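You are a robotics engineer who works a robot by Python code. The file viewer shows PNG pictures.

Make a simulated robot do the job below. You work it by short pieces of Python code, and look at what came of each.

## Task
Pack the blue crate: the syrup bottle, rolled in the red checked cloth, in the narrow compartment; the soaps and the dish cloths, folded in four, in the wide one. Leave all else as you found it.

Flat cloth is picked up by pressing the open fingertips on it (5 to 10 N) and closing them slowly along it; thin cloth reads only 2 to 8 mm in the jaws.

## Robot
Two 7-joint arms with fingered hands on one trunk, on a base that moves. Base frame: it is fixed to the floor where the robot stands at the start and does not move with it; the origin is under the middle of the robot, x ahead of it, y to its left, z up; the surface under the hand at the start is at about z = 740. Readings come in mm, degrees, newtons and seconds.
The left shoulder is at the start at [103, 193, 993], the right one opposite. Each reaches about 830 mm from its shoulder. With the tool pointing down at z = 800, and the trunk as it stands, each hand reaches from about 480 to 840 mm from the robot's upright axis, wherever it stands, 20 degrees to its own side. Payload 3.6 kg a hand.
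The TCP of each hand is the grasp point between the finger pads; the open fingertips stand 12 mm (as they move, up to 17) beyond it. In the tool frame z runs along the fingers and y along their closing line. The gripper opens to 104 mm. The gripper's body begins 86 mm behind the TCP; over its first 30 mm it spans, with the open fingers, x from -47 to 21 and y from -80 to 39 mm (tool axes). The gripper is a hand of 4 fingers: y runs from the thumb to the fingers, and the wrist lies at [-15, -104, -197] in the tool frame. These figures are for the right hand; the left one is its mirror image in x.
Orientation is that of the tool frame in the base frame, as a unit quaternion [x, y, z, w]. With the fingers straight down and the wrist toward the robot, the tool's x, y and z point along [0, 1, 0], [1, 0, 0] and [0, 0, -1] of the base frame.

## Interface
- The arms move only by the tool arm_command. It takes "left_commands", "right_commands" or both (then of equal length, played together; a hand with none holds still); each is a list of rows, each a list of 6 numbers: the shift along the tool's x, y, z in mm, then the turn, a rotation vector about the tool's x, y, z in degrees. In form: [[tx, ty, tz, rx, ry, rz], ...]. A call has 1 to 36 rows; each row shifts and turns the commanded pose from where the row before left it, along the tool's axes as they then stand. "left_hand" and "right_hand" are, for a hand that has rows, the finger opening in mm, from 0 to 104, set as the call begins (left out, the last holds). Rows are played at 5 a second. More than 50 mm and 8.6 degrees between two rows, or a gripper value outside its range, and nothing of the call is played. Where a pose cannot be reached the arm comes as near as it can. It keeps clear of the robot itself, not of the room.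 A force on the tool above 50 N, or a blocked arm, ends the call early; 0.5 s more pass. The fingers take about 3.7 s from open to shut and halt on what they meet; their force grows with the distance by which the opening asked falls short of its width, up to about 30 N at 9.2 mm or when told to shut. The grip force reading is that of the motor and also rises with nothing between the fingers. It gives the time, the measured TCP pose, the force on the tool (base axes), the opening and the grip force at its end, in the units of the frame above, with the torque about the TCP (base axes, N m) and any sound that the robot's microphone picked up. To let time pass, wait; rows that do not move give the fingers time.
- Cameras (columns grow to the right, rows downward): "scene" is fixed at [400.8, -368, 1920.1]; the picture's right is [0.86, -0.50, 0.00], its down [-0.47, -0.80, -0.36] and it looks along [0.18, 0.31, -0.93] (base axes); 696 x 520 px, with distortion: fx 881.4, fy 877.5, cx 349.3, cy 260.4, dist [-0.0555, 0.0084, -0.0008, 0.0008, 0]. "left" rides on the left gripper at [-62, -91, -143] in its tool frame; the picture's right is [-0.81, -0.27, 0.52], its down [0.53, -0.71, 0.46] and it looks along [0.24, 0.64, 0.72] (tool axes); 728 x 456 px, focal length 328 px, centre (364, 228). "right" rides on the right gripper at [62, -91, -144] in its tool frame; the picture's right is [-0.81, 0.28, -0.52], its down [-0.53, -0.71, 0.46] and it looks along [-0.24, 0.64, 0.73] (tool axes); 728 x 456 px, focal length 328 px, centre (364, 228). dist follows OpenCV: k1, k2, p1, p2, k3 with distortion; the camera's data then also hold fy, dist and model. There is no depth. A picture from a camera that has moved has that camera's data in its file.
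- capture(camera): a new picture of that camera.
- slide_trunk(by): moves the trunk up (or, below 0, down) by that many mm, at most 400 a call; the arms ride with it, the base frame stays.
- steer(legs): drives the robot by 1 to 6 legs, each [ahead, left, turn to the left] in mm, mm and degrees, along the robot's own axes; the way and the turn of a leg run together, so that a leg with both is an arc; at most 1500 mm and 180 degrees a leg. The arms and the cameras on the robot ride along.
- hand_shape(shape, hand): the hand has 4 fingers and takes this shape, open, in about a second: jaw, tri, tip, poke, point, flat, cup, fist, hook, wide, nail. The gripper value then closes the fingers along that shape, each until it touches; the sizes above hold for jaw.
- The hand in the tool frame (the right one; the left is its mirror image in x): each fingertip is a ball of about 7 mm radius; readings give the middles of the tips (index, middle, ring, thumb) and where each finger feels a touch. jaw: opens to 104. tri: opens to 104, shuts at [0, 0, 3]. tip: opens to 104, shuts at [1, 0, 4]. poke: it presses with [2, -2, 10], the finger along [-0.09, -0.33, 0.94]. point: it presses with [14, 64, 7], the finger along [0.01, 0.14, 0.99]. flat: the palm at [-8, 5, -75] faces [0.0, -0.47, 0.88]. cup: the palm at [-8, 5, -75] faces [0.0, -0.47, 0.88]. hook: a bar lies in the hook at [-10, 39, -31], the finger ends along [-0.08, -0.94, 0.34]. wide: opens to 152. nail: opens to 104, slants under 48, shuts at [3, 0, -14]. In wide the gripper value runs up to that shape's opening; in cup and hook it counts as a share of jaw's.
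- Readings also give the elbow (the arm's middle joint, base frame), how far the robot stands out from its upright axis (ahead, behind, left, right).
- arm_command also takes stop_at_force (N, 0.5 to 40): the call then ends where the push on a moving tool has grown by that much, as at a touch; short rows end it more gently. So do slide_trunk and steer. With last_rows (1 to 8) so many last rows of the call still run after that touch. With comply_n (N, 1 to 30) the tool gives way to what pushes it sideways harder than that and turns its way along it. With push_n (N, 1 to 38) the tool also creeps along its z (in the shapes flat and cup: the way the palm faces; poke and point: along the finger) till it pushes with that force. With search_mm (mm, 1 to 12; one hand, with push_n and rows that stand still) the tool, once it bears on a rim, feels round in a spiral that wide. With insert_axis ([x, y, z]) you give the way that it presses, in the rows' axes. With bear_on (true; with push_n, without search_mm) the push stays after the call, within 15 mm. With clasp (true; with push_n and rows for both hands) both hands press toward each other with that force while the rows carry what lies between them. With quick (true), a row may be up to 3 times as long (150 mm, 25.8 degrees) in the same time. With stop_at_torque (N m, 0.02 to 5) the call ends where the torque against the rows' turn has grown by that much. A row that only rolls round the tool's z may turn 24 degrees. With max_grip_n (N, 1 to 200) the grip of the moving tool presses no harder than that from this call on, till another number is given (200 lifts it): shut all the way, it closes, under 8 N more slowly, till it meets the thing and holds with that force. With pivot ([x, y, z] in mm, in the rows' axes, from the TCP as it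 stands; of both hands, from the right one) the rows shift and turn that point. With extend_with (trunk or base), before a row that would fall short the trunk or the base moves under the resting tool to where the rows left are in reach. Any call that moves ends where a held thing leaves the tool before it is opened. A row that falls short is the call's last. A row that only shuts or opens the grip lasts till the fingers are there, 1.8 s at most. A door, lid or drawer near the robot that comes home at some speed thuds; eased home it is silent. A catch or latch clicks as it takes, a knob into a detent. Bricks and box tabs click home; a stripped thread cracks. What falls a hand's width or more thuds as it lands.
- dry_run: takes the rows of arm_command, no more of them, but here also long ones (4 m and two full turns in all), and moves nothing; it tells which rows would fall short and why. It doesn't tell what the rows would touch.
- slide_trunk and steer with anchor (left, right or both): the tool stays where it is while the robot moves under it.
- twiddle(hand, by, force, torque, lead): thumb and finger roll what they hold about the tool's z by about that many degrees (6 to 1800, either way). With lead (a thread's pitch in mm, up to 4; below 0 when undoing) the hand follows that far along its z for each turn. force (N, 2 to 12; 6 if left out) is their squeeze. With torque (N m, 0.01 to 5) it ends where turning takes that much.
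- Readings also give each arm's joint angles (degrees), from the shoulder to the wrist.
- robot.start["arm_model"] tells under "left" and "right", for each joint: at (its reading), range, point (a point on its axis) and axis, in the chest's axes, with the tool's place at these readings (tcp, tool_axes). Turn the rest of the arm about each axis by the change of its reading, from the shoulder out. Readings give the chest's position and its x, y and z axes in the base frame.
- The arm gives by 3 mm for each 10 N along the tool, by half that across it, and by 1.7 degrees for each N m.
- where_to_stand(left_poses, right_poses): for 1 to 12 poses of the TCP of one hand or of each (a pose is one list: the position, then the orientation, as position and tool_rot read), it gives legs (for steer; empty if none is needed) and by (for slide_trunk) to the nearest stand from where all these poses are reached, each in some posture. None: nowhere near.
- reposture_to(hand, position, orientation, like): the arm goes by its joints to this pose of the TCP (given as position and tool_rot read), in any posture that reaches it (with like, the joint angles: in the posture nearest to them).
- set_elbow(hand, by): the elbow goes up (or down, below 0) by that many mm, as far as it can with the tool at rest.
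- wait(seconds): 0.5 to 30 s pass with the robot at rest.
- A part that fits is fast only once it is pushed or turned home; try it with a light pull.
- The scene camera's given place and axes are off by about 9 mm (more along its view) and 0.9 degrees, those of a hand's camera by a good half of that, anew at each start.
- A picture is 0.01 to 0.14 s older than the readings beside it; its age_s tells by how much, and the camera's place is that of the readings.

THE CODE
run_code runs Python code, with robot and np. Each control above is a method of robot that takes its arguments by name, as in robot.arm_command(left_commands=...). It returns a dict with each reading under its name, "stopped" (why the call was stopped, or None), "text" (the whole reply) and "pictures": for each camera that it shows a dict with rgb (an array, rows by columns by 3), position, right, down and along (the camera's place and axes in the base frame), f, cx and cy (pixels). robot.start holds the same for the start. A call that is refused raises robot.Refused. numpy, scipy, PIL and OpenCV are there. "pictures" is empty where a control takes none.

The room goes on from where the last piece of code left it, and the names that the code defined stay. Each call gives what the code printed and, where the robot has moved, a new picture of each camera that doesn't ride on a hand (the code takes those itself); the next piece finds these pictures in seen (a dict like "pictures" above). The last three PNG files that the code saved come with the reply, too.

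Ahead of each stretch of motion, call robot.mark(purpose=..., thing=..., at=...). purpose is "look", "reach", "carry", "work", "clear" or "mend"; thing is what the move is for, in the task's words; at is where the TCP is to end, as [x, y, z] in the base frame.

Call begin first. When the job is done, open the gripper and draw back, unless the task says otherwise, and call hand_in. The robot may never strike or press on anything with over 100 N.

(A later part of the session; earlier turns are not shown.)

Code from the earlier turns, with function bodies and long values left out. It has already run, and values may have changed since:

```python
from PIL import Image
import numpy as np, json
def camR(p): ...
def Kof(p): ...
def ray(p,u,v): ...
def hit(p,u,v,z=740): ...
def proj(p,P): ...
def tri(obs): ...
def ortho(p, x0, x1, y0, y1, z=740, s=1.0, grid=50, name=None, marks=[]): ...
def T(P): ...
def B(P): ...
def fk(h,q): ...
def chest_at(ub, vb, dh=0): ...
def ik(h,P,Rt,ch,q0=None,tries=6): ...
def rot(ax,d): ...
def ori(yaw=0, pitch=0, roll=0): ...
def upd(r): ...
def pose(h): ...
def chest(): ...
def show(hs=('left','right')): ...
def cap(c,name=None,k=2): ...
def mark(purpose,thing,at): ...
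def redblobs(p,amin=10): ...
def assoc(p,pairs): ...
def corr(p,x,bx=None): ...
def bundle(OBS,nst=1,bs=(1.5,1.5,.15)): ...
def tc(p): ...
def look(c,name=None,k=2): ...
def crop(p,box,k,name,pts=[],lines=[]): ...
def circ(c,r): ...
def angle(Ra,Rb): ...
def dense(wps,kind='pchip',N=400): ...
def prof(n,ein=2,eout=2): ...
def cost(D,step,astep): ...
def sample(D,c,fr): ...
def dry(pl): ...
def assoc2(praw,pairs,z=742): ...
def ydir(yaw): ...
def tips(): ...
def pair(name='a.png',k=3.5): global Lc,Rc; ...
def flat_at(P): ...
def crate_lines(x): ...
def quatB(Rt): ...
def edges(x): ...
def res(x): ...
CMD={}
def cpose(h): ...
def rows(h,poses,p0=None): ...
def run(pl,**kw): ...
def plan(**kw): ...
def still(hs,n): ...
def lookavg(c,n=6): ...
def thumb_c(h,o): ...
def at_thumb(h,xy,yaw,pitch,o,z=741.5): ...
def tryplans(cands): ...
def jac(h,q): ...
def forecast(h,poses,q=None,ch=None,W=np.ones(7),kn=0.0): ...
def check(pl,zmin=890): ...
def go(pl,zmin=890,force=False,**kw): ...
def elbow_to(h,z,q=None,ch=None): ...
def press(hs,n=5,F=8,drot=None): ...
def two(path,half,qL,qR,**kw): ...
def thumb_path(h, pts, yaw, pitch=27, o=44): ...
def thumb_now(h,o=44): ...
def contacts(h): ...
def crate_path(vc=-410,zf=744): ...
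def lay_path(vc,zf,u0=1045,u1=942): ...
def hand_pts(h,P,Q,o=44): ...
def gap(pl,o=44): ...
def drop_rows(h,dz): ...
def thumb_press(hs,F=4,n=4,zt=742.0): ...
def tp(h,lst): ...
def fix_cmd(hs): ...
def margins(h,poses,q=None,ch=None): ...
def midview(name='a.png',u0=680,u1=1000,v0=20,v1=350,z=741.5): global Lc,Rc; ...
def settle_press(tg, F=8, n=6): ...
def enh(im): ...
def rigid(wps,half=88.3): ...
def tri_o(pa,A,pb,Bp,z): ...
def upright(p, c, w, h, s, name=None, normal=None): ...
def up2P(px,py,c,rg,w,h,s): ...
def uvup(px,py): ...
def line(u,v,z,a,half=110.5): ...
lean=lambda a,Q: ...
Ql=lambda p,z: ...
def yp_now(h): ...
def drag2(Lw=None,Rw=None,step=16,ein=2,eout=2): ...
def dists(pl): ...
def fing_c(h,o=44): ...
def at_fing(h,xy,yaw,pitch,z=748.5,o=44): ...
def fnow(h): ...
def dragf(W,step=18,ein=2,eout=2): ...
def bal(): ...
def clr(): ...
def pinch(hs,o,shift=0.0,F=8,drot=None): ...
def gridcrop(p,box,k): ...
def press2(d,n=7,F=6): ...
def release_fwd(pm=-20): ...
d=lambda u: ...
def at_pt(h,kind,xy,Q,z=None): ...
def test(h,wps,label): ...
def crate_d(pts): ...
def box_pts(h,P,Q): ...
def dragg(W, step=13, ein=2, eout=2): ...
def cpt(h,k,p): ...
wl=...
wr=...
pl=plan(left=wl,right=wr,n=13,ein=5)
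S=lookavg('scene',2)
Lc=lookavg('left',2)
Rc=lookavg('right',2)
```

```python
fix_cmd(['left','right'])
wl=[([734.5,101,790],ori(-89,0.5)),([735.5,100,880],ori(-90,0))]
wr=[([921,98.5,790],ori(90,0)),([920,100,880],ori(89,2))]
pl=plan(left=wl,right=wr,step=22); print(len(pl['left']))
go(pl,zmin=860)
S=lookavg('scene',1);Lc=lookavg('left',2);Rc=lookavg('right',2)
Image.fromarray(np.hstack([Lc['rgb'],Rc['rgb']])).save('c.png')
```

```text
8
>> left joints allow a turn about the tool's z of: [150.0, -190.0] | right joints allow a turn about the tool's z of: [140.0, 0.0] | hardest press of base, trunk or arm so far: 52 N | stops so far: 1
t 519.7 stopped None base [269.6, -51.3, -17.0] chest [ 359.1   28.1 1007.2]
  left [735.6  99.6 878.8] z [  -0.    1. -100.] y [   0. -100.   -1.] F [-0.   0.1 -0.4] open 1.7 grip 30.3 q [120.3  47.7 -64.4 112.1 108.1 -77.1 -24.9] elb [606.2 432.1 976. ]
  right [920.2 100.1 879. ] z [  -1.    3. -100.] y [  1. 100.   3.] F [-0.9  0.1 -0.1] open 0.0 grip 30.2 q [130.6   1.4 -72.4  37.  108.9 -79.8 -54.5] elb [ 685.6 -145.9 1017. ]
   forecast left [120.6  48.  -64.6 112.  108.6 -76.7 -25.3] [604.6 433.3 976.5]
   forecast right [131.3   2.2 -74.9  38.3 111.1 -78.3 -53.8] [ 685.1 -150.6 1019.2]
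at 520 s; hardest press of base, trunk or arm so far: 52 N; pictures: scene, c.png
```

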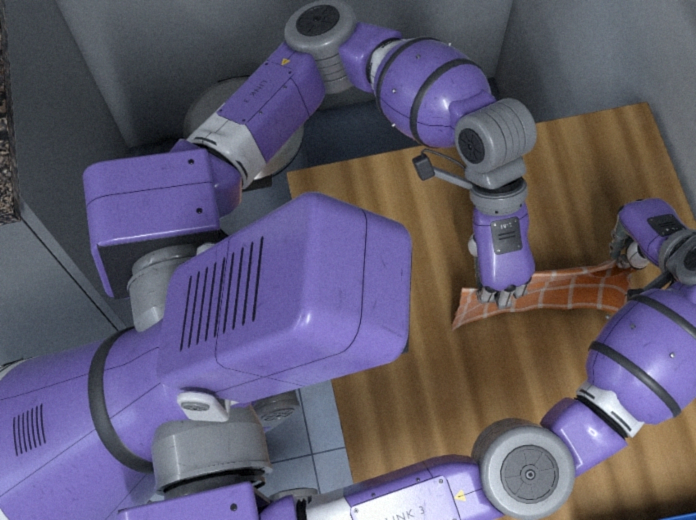

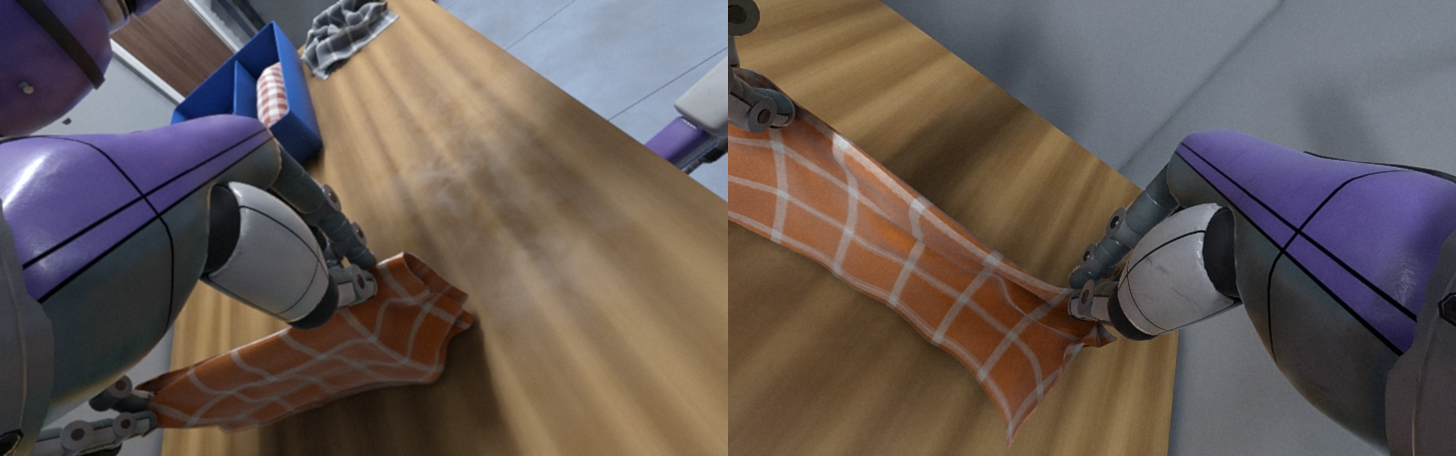

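```python
prof_=[(8,872,.1),(15,860,.3),(45,831,.55),(88,788,.8),(118,765,1),(140,758,1)]
wl=[([736,100-d,z],ori(-90,-20*k)) for d,z,k in prof_]
wr=[([919.5,100-d,z],ori(89,2+18*k)) for d,z,k in prof_]
pl=plan(left=wl,right=wr,step=22); print(len(pl['left']),gap(pl))
mark('work','orange dish cloth',pl['right'][-1][0])
go(pl,zmin=860)
S=lookavg('scene',2);Lc=lookavg('left',2);Rc=lookavg('right',2)
Image.fromarray(np.hstack([Lc['rgb'],Rc['rgb']])).save('c.png')
ortho(S,650,1020,-130,170,z=744,s=2.5,name='b.png');
```

```text
11 [120, 119, 119, 118, 118, 118, 118, 118, 118, 118, 118]
>> left joints allow a turn about the tool's z of: [90.0, -140.0] | right joints allow a turn about the tool's z of: [200.0, -20.0] | hardest press of base, trunk or arm so far: 52 N | stops so far: 1
t 523.0 stopped None base [269.6, -51.3, -17.0] chest [ 358.8   28.2 1007. ]
  left [735.1 -38.9 756. ] z [ -0.  35. -94.] y [  0. -94. -35.] F [ 0.3 -0.4  0.8] open 1.7 grip 29.7 q [119.9  14.8 -83.4  97.3  85.1 -79.   -7.9] elb [682.8 270.4 953. ]
  right [919.8 -39.3 757.6] z [  0.  35. -94.] y [ 1. 94. 35.] F [-1.1  1.2  2.9] open 0.0 grip 29.7 q [109.2  25.8 -64.7  50.  121.5 -73.9 -77.2] elb [ 653.8 -278.   911. ]
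   forecast left [120.3  14.9 -83.5  97.4  85.4 -78.5  -8.1] [682.7 271.  955.8]
   forecast right [108.1  25.9 -62.1  51.3 118.8 -74.1 -76. ] [ 651.7 -279.5  907.2]
at 523 s; hardest press of base, trunk or arm so far: 52 N; pictures: scene, c.png, b.png
```

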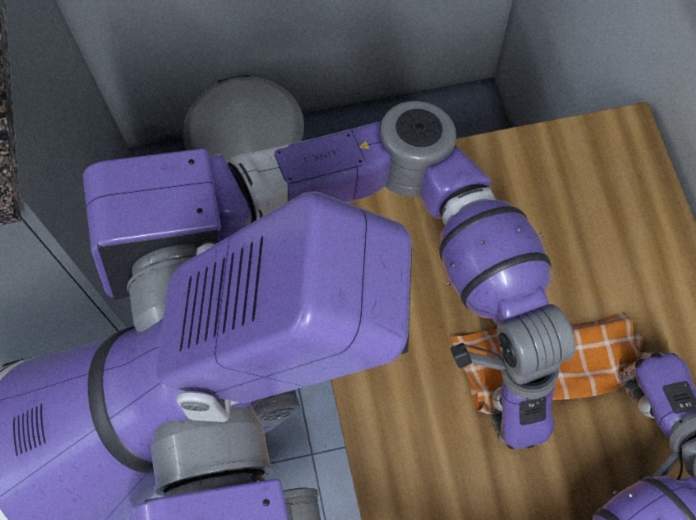

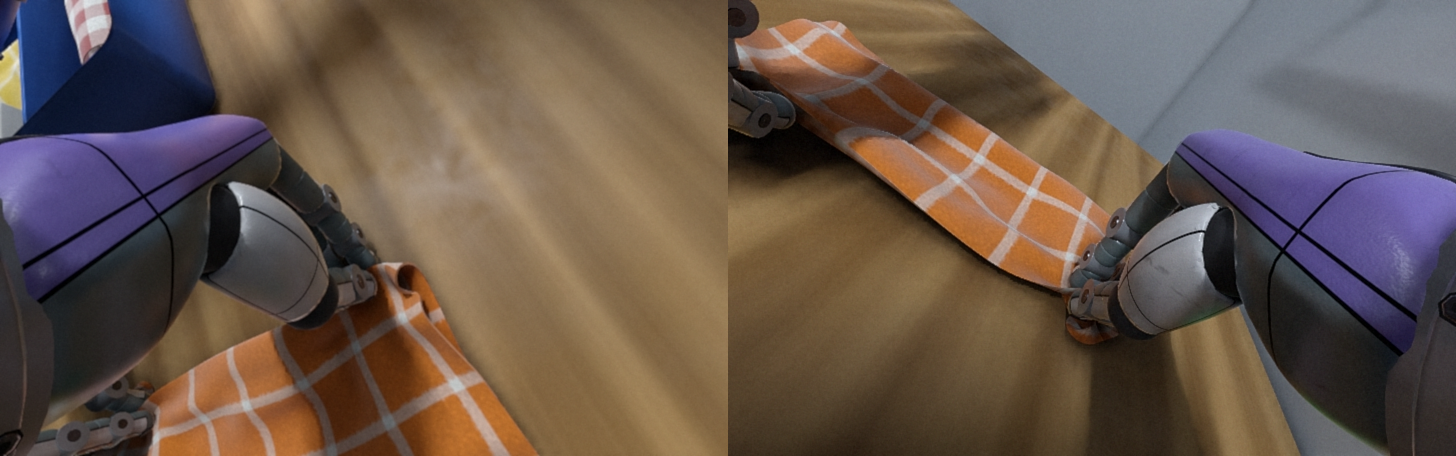

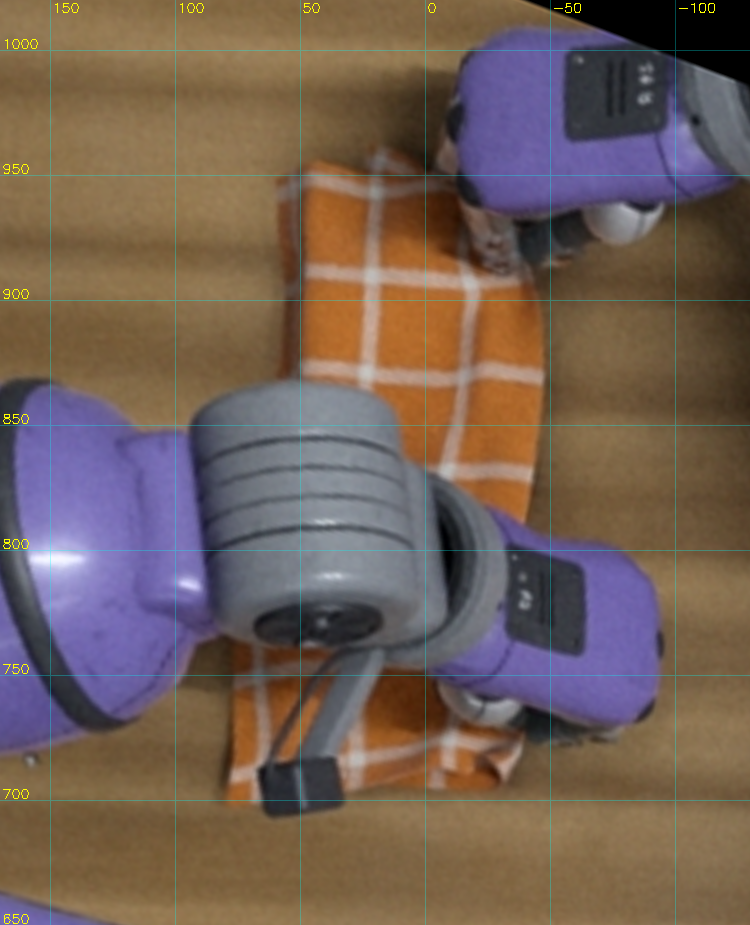

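```python
CMD.clear()
PL,QL=pose('left');PR,QR=pose('right')
wl=[(PL+[0,-12,6],ori(-90,-20)),(PL+[0,-27,17],ori(-90,-17)),(PL+[-12,-36,55],ori(-88,-8))]
wr=[(PR+[0,-12,7],ori(89,20)),(PR+[0,-27,19],ori(89,17)),(PR+[0,-36,55],ori(84,10))]
pl=plan(left=wl,right=wr,n=9,ein=4); print([round(crate_d(box_pts('right',*p))) for p in pl['right']])
mark('clear','orange dish cloth',pl['right'][-1][0])
go(pl,zmin=860,lh=32,rh=32)
S=lookavg('scene',2);Lc=lookavg('left',2);Rc=lookavg('right',2)
Image.fromarray(np.hstack([Lc['rgb'],Rc['rgb']])).save('c.png')
Image.fromarray(np.hstack([ortho(S,670,1000,-100,130,z=745,s=2.5),ortho(Rc,670,1000,-100,130,z=745,s=2.5)])).save('b.png')
```

```text
[75, 71, 67, 66, 74, 83, 91, 97, 98]
>> left joints allow a turn about the tool's z of: [110.0, -150.0] | right joints allow a turn about the tool's z of: [200.0, -30.0] | hardest press of base, trunk or arm so far: 52 N | stops so far: 1
t 525.2 stopped None base [269.6, -51.3, -17.0] chest [ 359.1   28.1 1006.8]
  left [723.2 -75.2 810.9] z [ -0.  15. -99.] y [  3. -99. -15.] F [ 0.  -0.1 -0.1] open 32.5 grip 0.1 q [121.   16.2 -76.9 102.1  87.  -73.6  -3.5] elb [682.3 278.7 962. ]
  right [920.8 -76.4 811.9] z [  2.  17. -99.] y [11. 98. 17.] F [-0.8  0.1  0. ] open 34.0 grip 0.2 q [117.   31.7 -67.5  60.1 113.5 -74.8 -61.5] elb [ 649.3 -307.6  951. ]
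   forecast left [120.5  16.3 -76.4 102.3  86.6 -73.7  -3.1] [681.5 279.4 960. ]
   forecast right [117.6  31.9 -69.   59.9 115.1 -74.4 -61.9] [ 649.1 -307.8  953.7]
at 525 s; hardest press of base, trunk or arm so far: 52 N; pictures: scene, c.png, b.png
```

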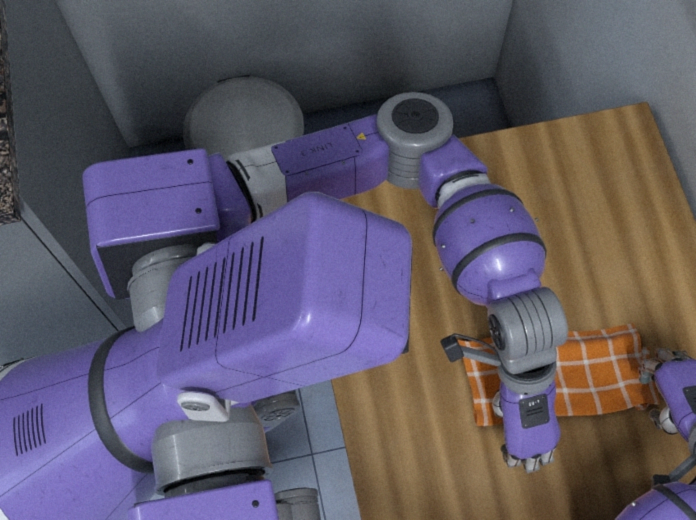

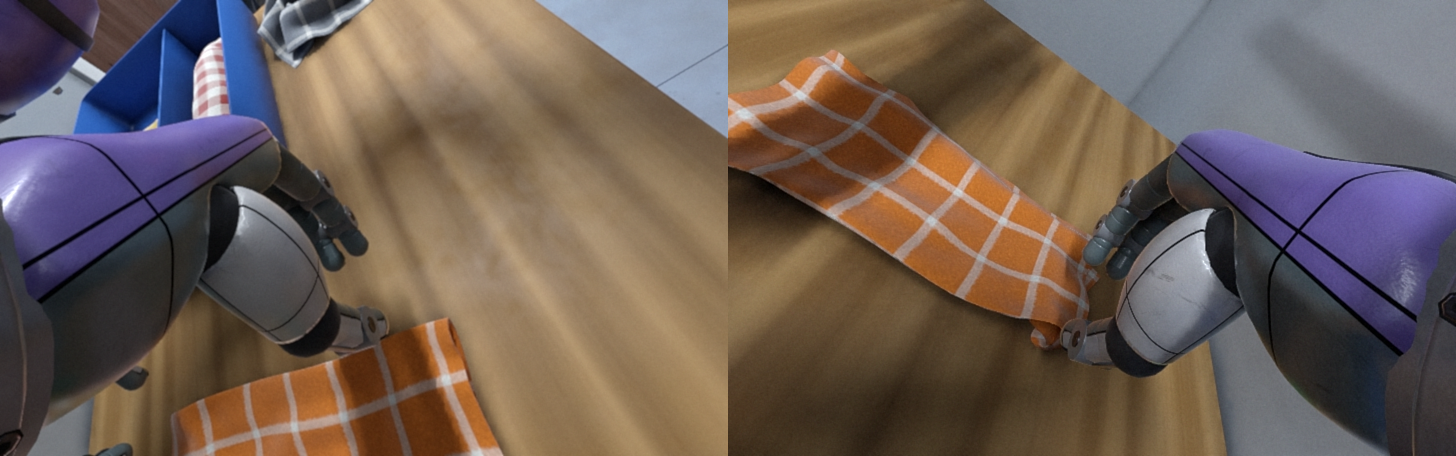

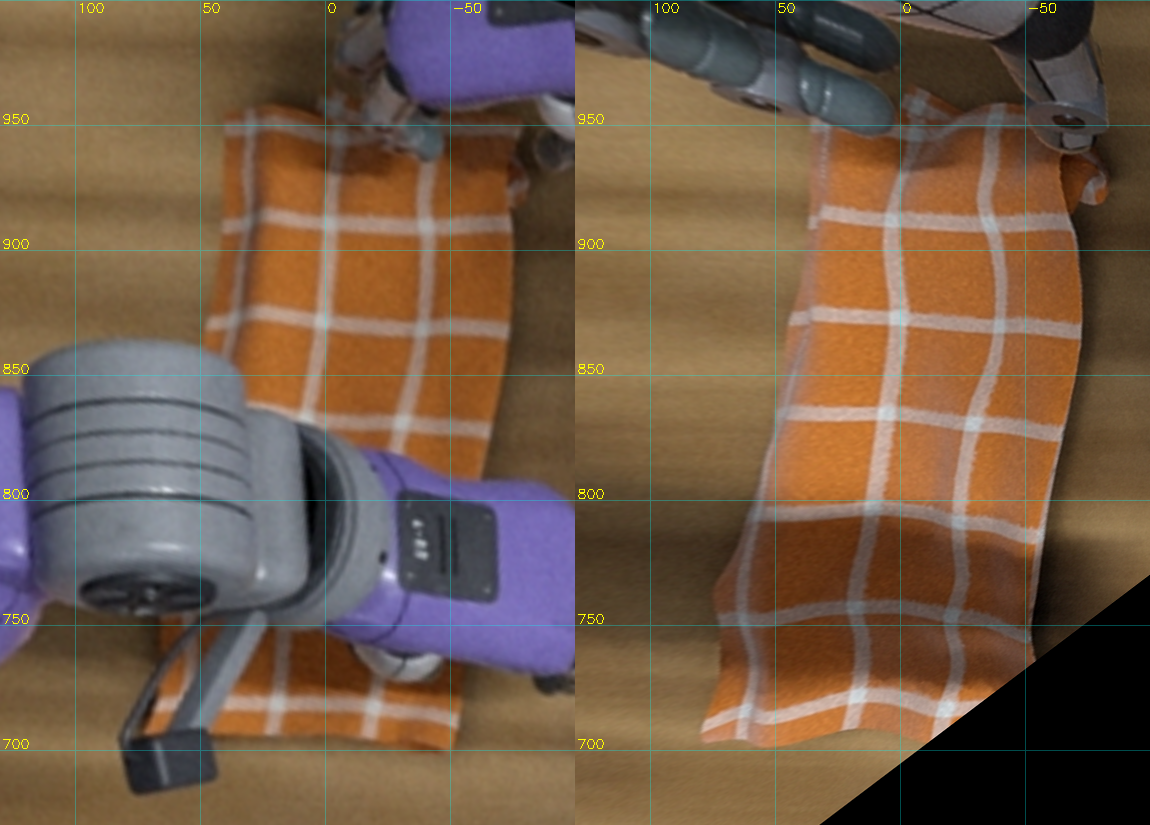

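```python
wl=[([735,20,850],ori(-84,0)),([790,190,835],ori(-80,10)),([815,235,830],ori(-80,14))]
wr=[([895,-70,835],ori(60,6)),([850,-35,830],ori(20,2)),([825,-8,800],ori(-7,0))]
pl=plan(left=wl,right=wr,step=35,astep=7.5); print(len(pl['left']),gap(pl))
print(check(pl,860))
mark('reach','orange dish cloth',pl['right'][-1][0])
go(pl,zmin=860,lh=44,rh=40)
S=lookavg('scene',3);Lc=lookavg('left',3);Rc=lookavg('right',3)
Image.fromarray(np.hstack([crop(Lc,(280,80,560,310),3,None),crop(Rc,(170,130,450,360),3,None)])).save('c.png')
Image.fromarray(np.hstack([ortho(S,670,1000,-100,130,z=745,s=2.5),ortho(Rc,670,1000,-100,130,z=745,s=2.5),ortho(Lc,670,1000,-100,130,z=745,s=2.5)])).save('b.png')
```

```text
15 [116, 111, 107, 109, 115, 122, 126, 130, 136, 143, 150, 158, 161, 164, 166]
{'left': (array([103.3,  61.6, -55.3,  92.2, 120. , -72. , -55.9]), array([537.9, 482.9, 938.2]), array([804. , 384.4, 996.1])), 'right': (array([125.1,  29.2, -86. , 113.4,  51.4, -93.2,  88.6]), array([ 659.3, -292.8,  980.9]), array([719.4, -10.2, 997.3]))}
>> left joints allow a turn about the tool's z of: [130.0, -210.0] | right joints allow a turn about the tool's z of: [110.0, -220.0] | hardest press of base, trunk or arm so far: 52 N | stops so far: 1
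t 528.6 stopped None base [269.6, -51.3, -17.0] chest [ 359.    28.2 1007. ]
  left [816.8 234.2 830.9] z [  4. -24. -97.] y [ 16. -96.  24.] F [-0.1  0.4 -0.6] open 43.3 grip 0.0 q [103.1  61.  -54.5  91.7 119.4 -72.8 -56. ] elb [540.  480.9 937. ]
  right [825.7  -8.4 798.7] z [   1.   -0. -100.] y [ 99. -12.   1.] F [-0.4  0.1  0.1] open 40.3 grip 0.0 q [126.3  29.2 -87.7 113.4  51.7 -92.1  89.5] elb [ 659.5 -293.   986. ]
   forecast left [103.3  61.6 -55.3  92.2 120.  -72.  -55.9] [537.9 482.9 938.2]
   forecast right [125.1  29.2 -86.  113.4  51.4 -93.2  88.6] [ 659.3 -292.8  980.9]
at 529 s; hardest press of base, trunk or arm so far: 52 N; pictures: scene, c.png, b.png
```

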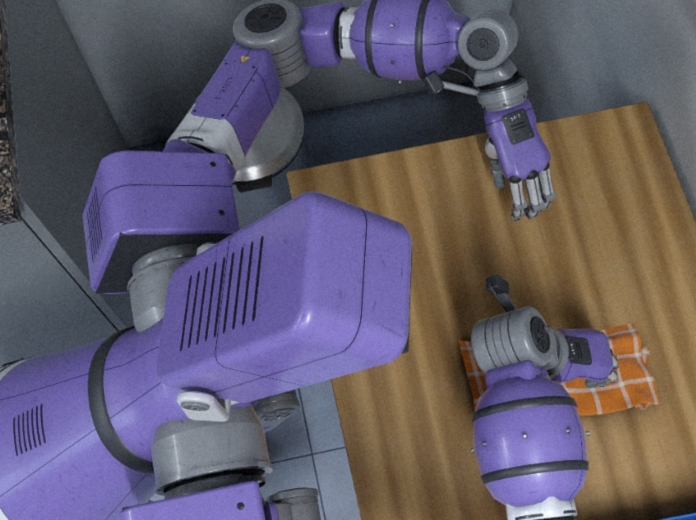

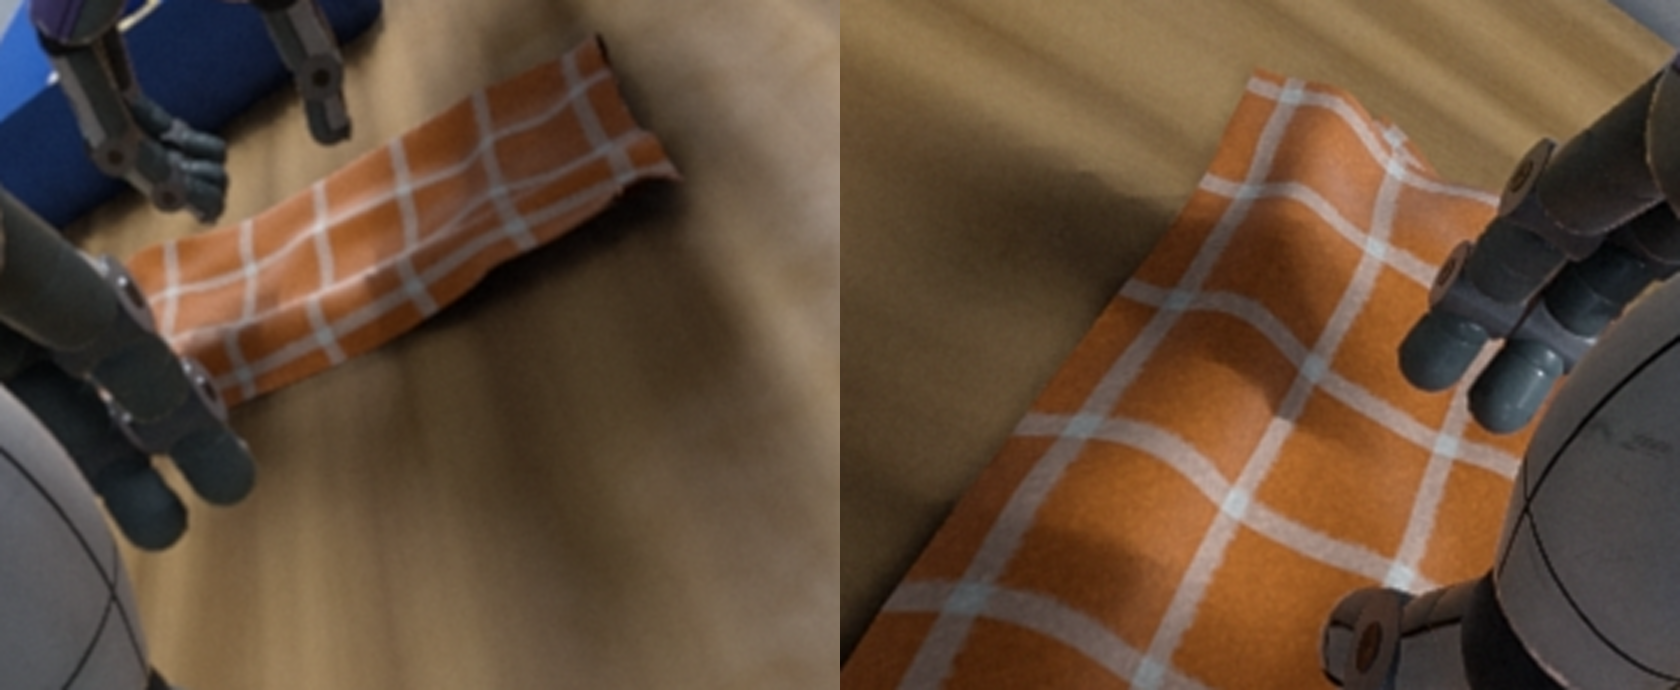

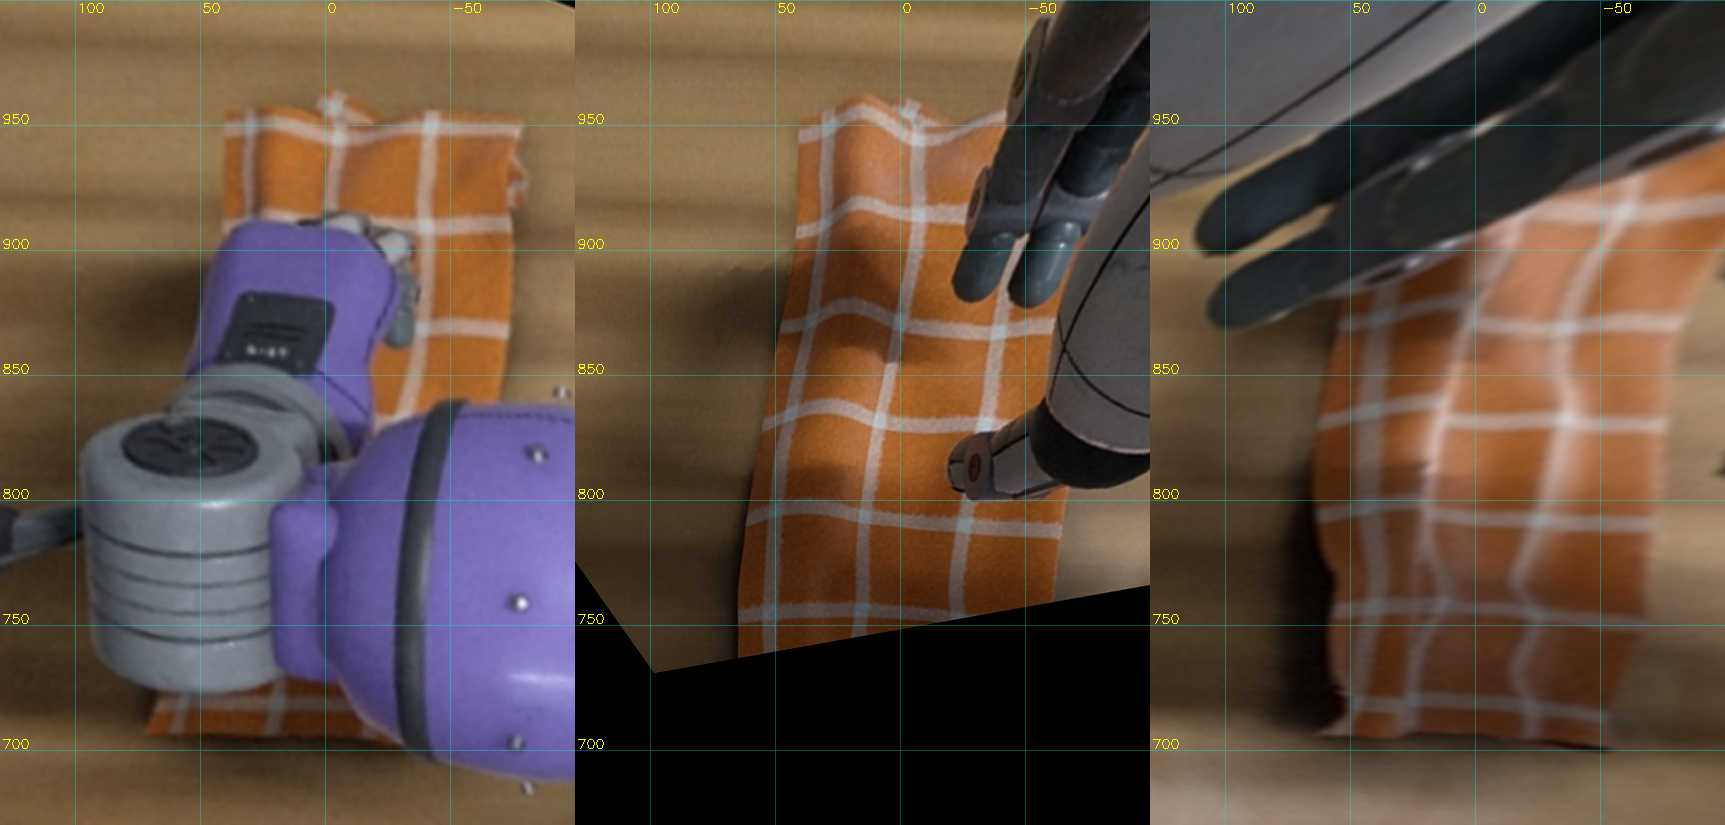

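```python
wl=[([790,150,825],ori(-86,8)),([752,70,805],ori(-94,2)),([745,50,790],ori(-96,0))]
wr=[([860,-5,815],ori(30,0)),([900,12,805],ori(68,0)),([915,19,792],ori(84,0))]
pl=plan(left=wl,right=wr,step=35,astep=7.8); print(len(pl['left']),gap(pl))
print(check(pl,860))
mark('mend','orange dish cloth',pl['right'][-1][0])
go(pl,zmin=860,lh=28,rh=28)
L0,R0_=Lc,Rc; S0=S
S=lookavg('scene',3);Lc=lookavg('left',3);Rc=lookavg('right',3)
Image.fromarray(np.hstack([Lc['rgb'],Rc['rgb']])).save('c.png')
mk=contacts('left')+contacts('right')
Image.fromarray(np.hstack([ortho(S,670,1000,-100,130,z=745,s=2.5,marks=mk),ortho(Rc,670,1000,-100,130,z=745,s=2.5,marks=mk),ortho(Lc,670,1000,-100,130,z=745,s=2.5,marks=mk)])).save('b.png')
```

```text
14 [165, 163, 160, 146, 129, 116, 107, 104, 109, 113, 112, 113, 117, 120]
{'left': (array([110.3,  39.2, -68.4, 107.9,  98.6, -71.6, -31.7]), array([626.5, 395.4, 925. ]), array([770.9, 152.3, 987.3])), 'right': (array([120.9,  19. , -75.9,  59. , 105.2, -70.9, -49. ]), array([ 675.8, -241.2,  963.3]), array([919.1, -86.5, 989.3]))}
>> left joints allow a turn about the tool's z of: [150.0, -180.0] | right joints allow a turn about the tool's z of: [170.0, -20.0] | hardest press of base, trunk or arm so far: 52 N | stops so far: 1
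t 531.8 stopped None base [269.6, -51.3, -17.0] chest [ 359.    28.2 1007.1]
  left [746.   48.8 790.1] z [   0.    0. -100.] y [-11. -99.  -0.] F [ 0.   0.  -0.1] open 27.0 grip 0.0 q [110.5  38.9 -68.7 107.5  98.6 -71.6 -31.9] elb [627.3 393.6 926. ]
  right [914.9  18.9 790.5] z [  -0.   -0. -100.] y [10. 99. -0.] F [-1.   0.2 -0.1] open 27.6 grip 0.0 q [120.5  18.7 -75.2  58.6 104.6 -71.4 -49.1] elb [ 675.7 -239.9  961. ]
   forecast left [110.3  39.2 -68.4 107.9  98.6 -71.6 -31.7] [626.5 395.4 925. ]
   forecast right [120.9  19.  -75.9  59.  105.2 -70.9 -49. ] [ 675.8 -241.2  963.3]
at 532 s; hardest press of base, trunk or arm so far: 52 N; pictures: scene, c.png, b.png
```

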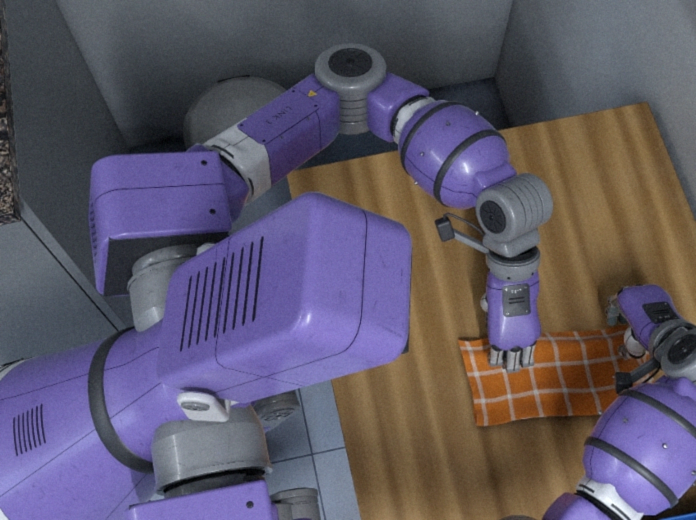

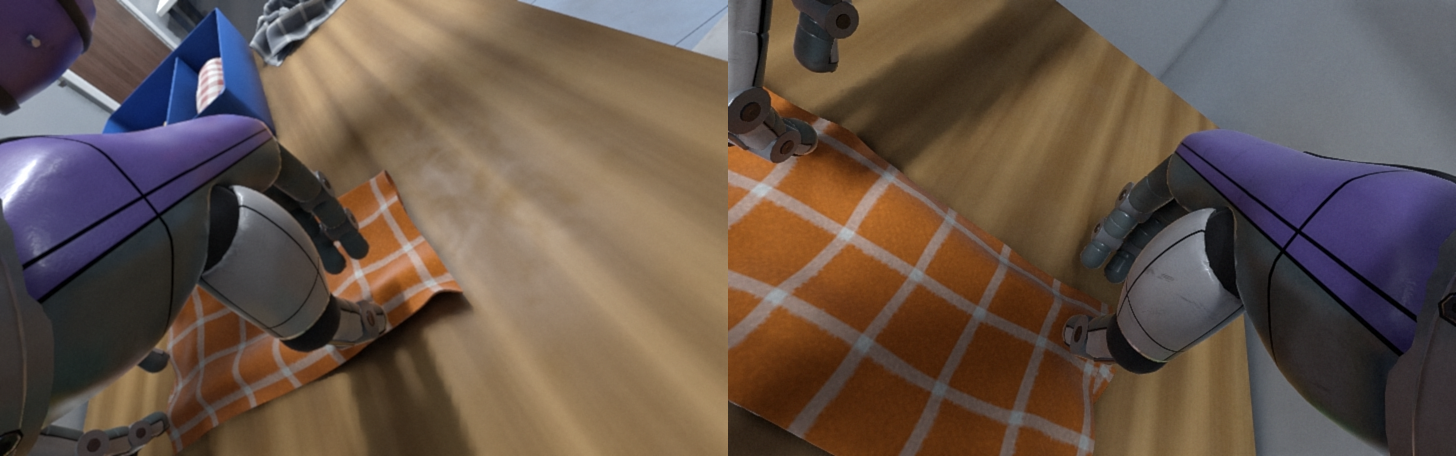

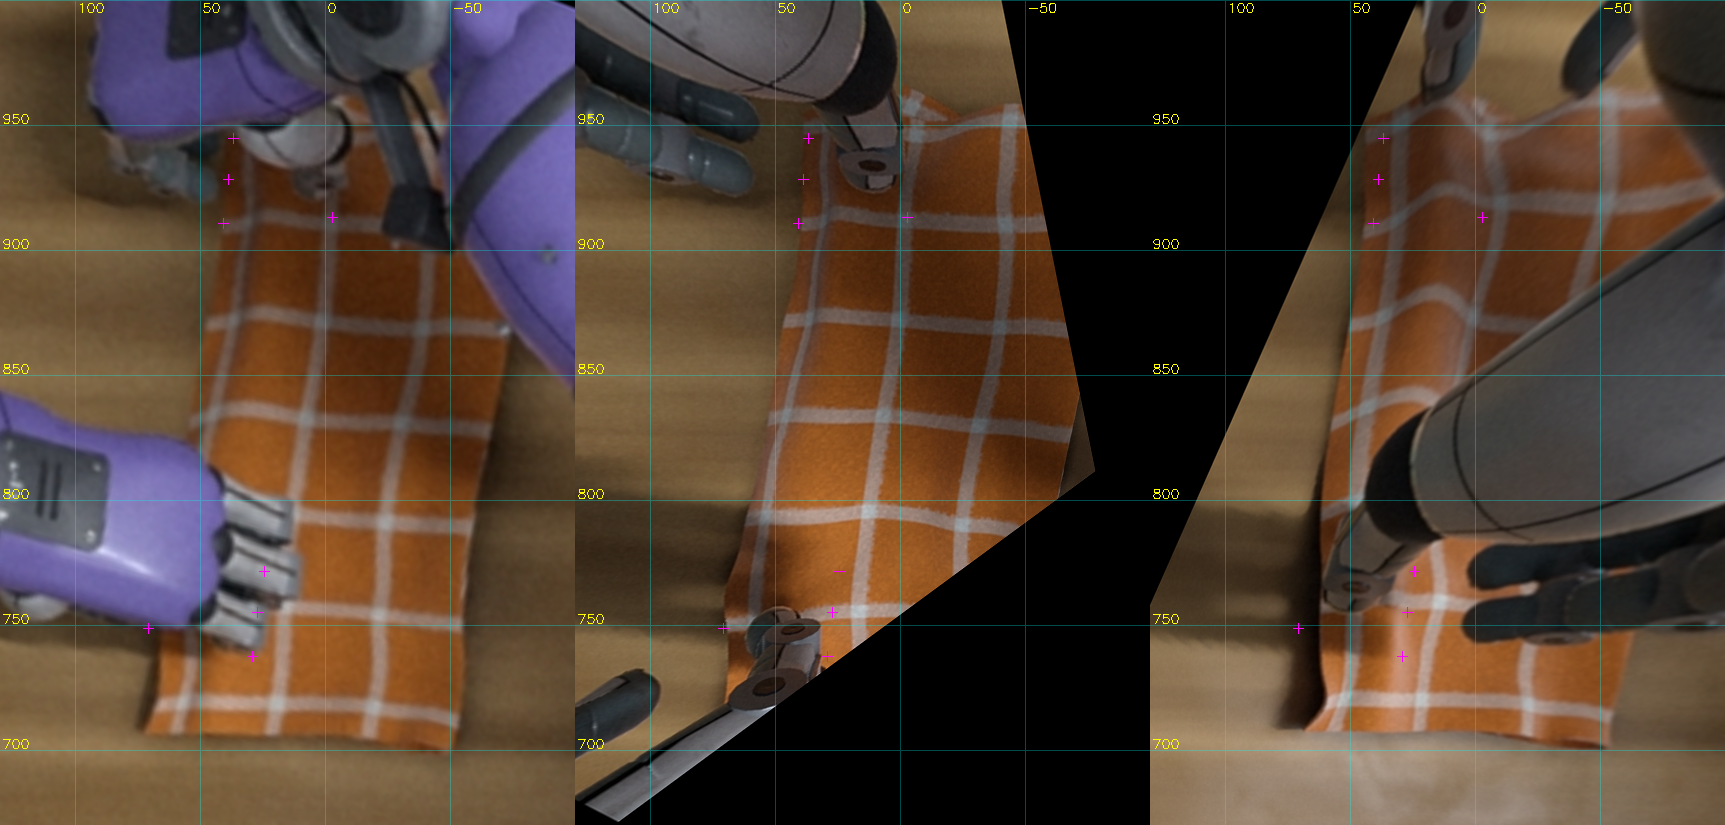

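```python
pl=plan(left=[([742,50,755.8],ori(-94,0.5))],right=[([918,22,755.8],ori(86,0))],step=14); print(len(pl['left']))
mark('mend','orange dish cloth',pl['right'][-1][0])
go(pl,zmin=860)
r=upd(robot.arm_command(left_commands=[[0]*6]*7,right_commands=[[0]*6]*7,left_hand=0,right_hand=0)); show(); tips()
Lc=lookavg('left',2);Rc=lookavg('right',2)
Image.fromarray(np.hstack([Lc['rgb'],Rc['rgb']])).save('c.png')
Image.fromarray(np.vstack([np.hstack([crop(Lc,(300,220,480,350),4,None),crop(Rc,(260,220,440,390-40),4,None)])])).save('a.png')
```

```text
5
>> left joints allow a turn about the tool's z of: [160.0, -170.0] | right joints allow a turn about the tool's z of: [170.0, -20.0] | hardest press of base, trunk or arm so far: 52 N | stops so far: 1
t 533.2 stopped None base [269.6, -51.3, -17.0] chest [ 359.    28.2 1007.1]
  left [743.   49.5 756.4] z [  -0.   -1. -100.] y [  -8. -100.    1.] F [-0.   0.1 -0.2] open 27.0 grip 0.2 q [106.3  40.  -69.9 108.5  94.8 -67.9 -31.9] elb [618.6 398.3 908. ]
  right [918.2  21.5 754.2] z [  -0.   -0. -100.] y [  8. 100.  -0.] F [-0.7 -0.   0.2] open 27.6 grip 0.0 q [117.   16.8 -74.8  54.7 103.8 -70.2 -54.2] elb [ 675.6 -229.5  943. ]
   forecast left [106.5  40.4 -70.4 109.   94.7 -67.3 -31.3] [617.7 400.7 909.3]
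   forecast right [117.5  16.8 -75.5  54.8 104.5 -70.  -54.5] [ 676.1 -229.5  944.8]
t 536.2 stopped None base [269.6, -51.3, -17.0] chest [ 358.8   28.1 1007.2]
  left [743.9  49.2 757.3] z [   0.   -1. -100.] y [  -8. -100.    1.] F [ 2.7 -0.5  2.4] open 0.0 grip 29.9 q [106.4  39.9 -69.9 108.4  94.8 -67.9 -32. ] elb [619.5 398.6 909. ]
  right [917.1  22.  755.2] z [  -0.   -0. -100.] y [  8. 100.  -0.] F [-3.5  0.8  1.8] open 0.0 grip 30.5 q [117.   16.8 -74.8  55.  103.8 -70.2 -54. ] elb [ 675.6 -229.5  943. ]
[[-5.6, -4.5, 2.0], [12.5, 2.4, 5.1], [28.4, 0.2, 1.0], [2.6, 0.2, 0.9]] [[5.8, 1.6, 4.5], [-11.4, 0.8, 5.1], [-26.9, -1.6, 0.8], [-1.0, -5.5, 2.3]]
at 536 s; hardest press of base, trunk or arm so far: 52 N; pictures: scene, c.png, a.png
```

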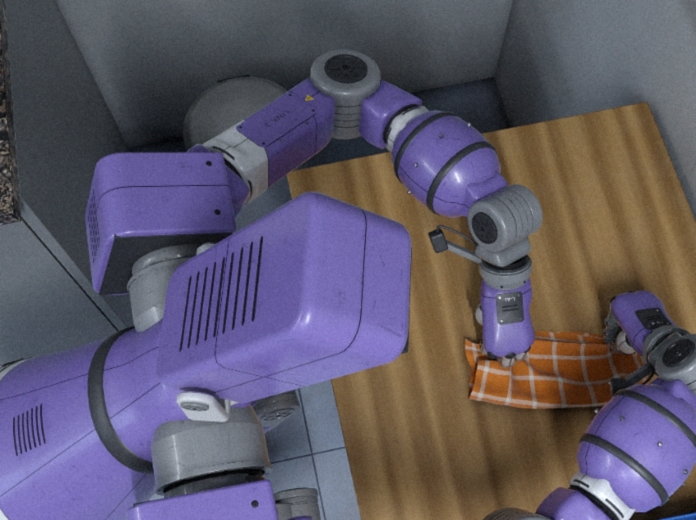

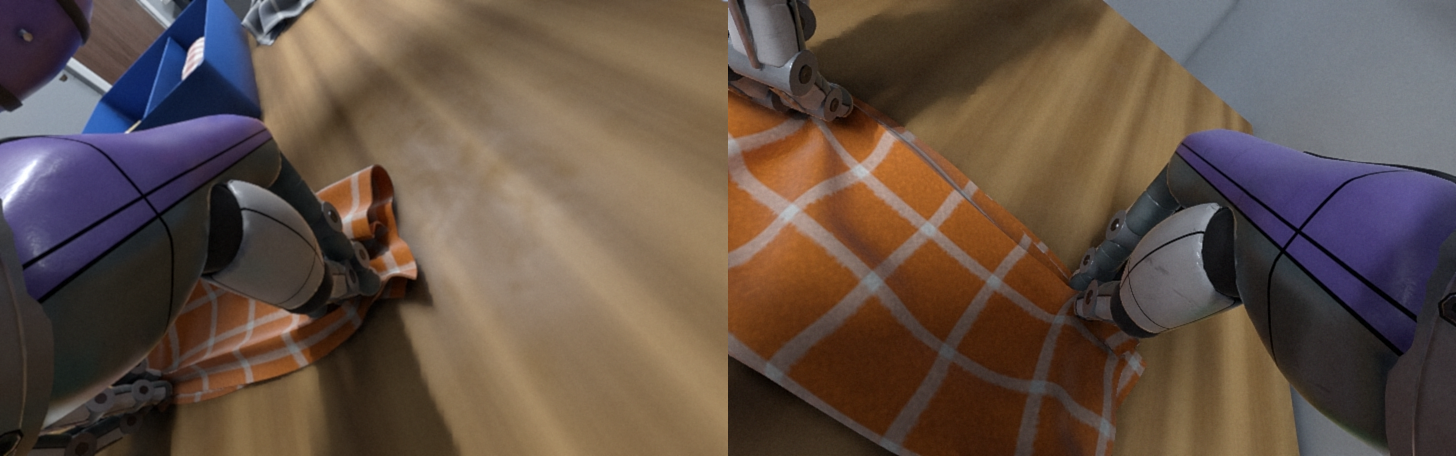

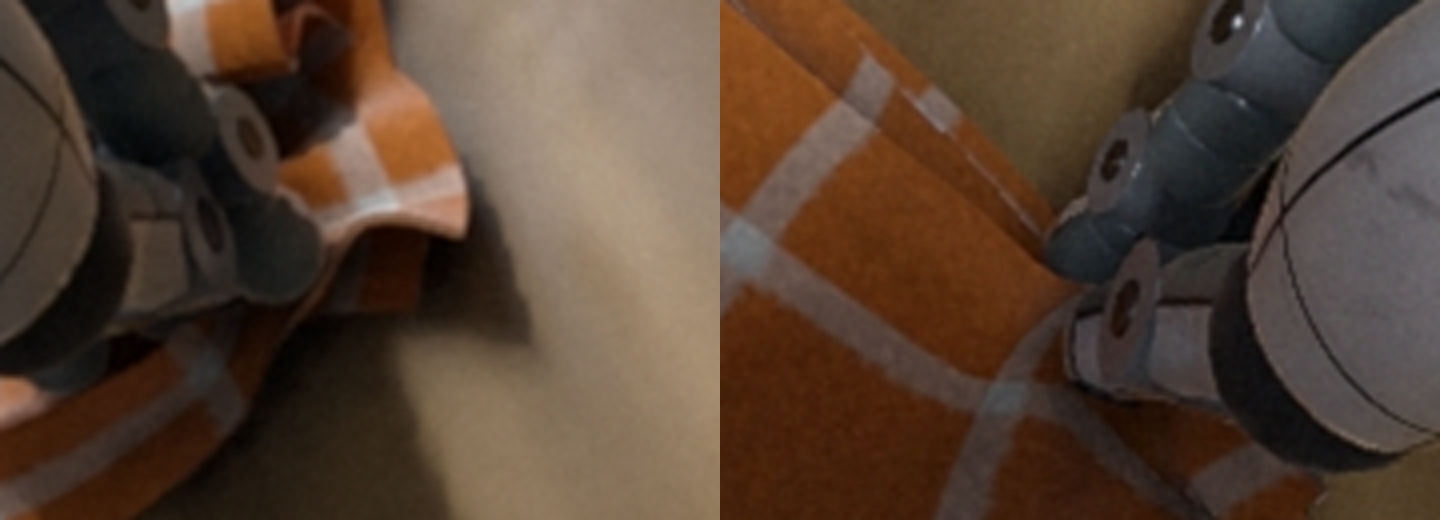

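```python
CMD.clear()
wl=[([746,48,765],ori(-94,0.5)),([746.5,32,828],ori(-93,0))]
wr=[([914.5,22,763],ori(86,0)),([915,18,828],ori(87,0))]
pl=plan(left=wl,right=wr,step=20); print(len(pl['left']))
go(pl,zmin=860)
S=lookavg('scene',2);Lc=lookavg('left',2);Rc=lookavg('right',2)
Image.fromarray(np.hstack([Lc['rgb'],Rc['rgb']])).save('c.png')
crop(Lc,(120,150,480,456),3,'a.png');
```

```text
6
>> left joints allow a turn about the tool's z of: [150.0, -210.0] | right joints allow a turn about the tool's z of: [150.0, -20.0] | hardest press of base, trunk or arm so far: 52 N | stops so far: 1
t 537.9 stopped None base [269.6, -51.3, -17.0] chest [ 358.8   28.2 1007.9]
  left [745.9  32.8 826.4] z [  -0.    0. -100.] y [  -5. -100.   -0.] F [ 0.2 -0.  -0.3] open 0.0 grip 30.0 q [114.5  36.4 -67.3 107.9  98.6 -73.1 -24.2] elb [639.1 382.6 943. ]
  right [916.5  17.8 827.1] z [   0.   -0. -100.] y [  5. 100.  -0.] F [-0.5  0.4 -0.1] open 0.0 grip 30.1 q [123.8  17.1 -73.4  55.3 106.2 -76.6 -52.1] elb [ 679.4 -231.5  980. ]
   forecast left [114.5  36.2 -67.  107.7  98.7 -73.4 -24.3] [639.2 381.8 942.7]
   forecast right [123.7  17.4 -73.   55.9 106.1 -76.6 -51.4] [ 678.8 -232.9  979.4]
at 538 s; hardest press of base, trunk or arm so far: 52 N; pictures: scene, c.png, a.png
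```

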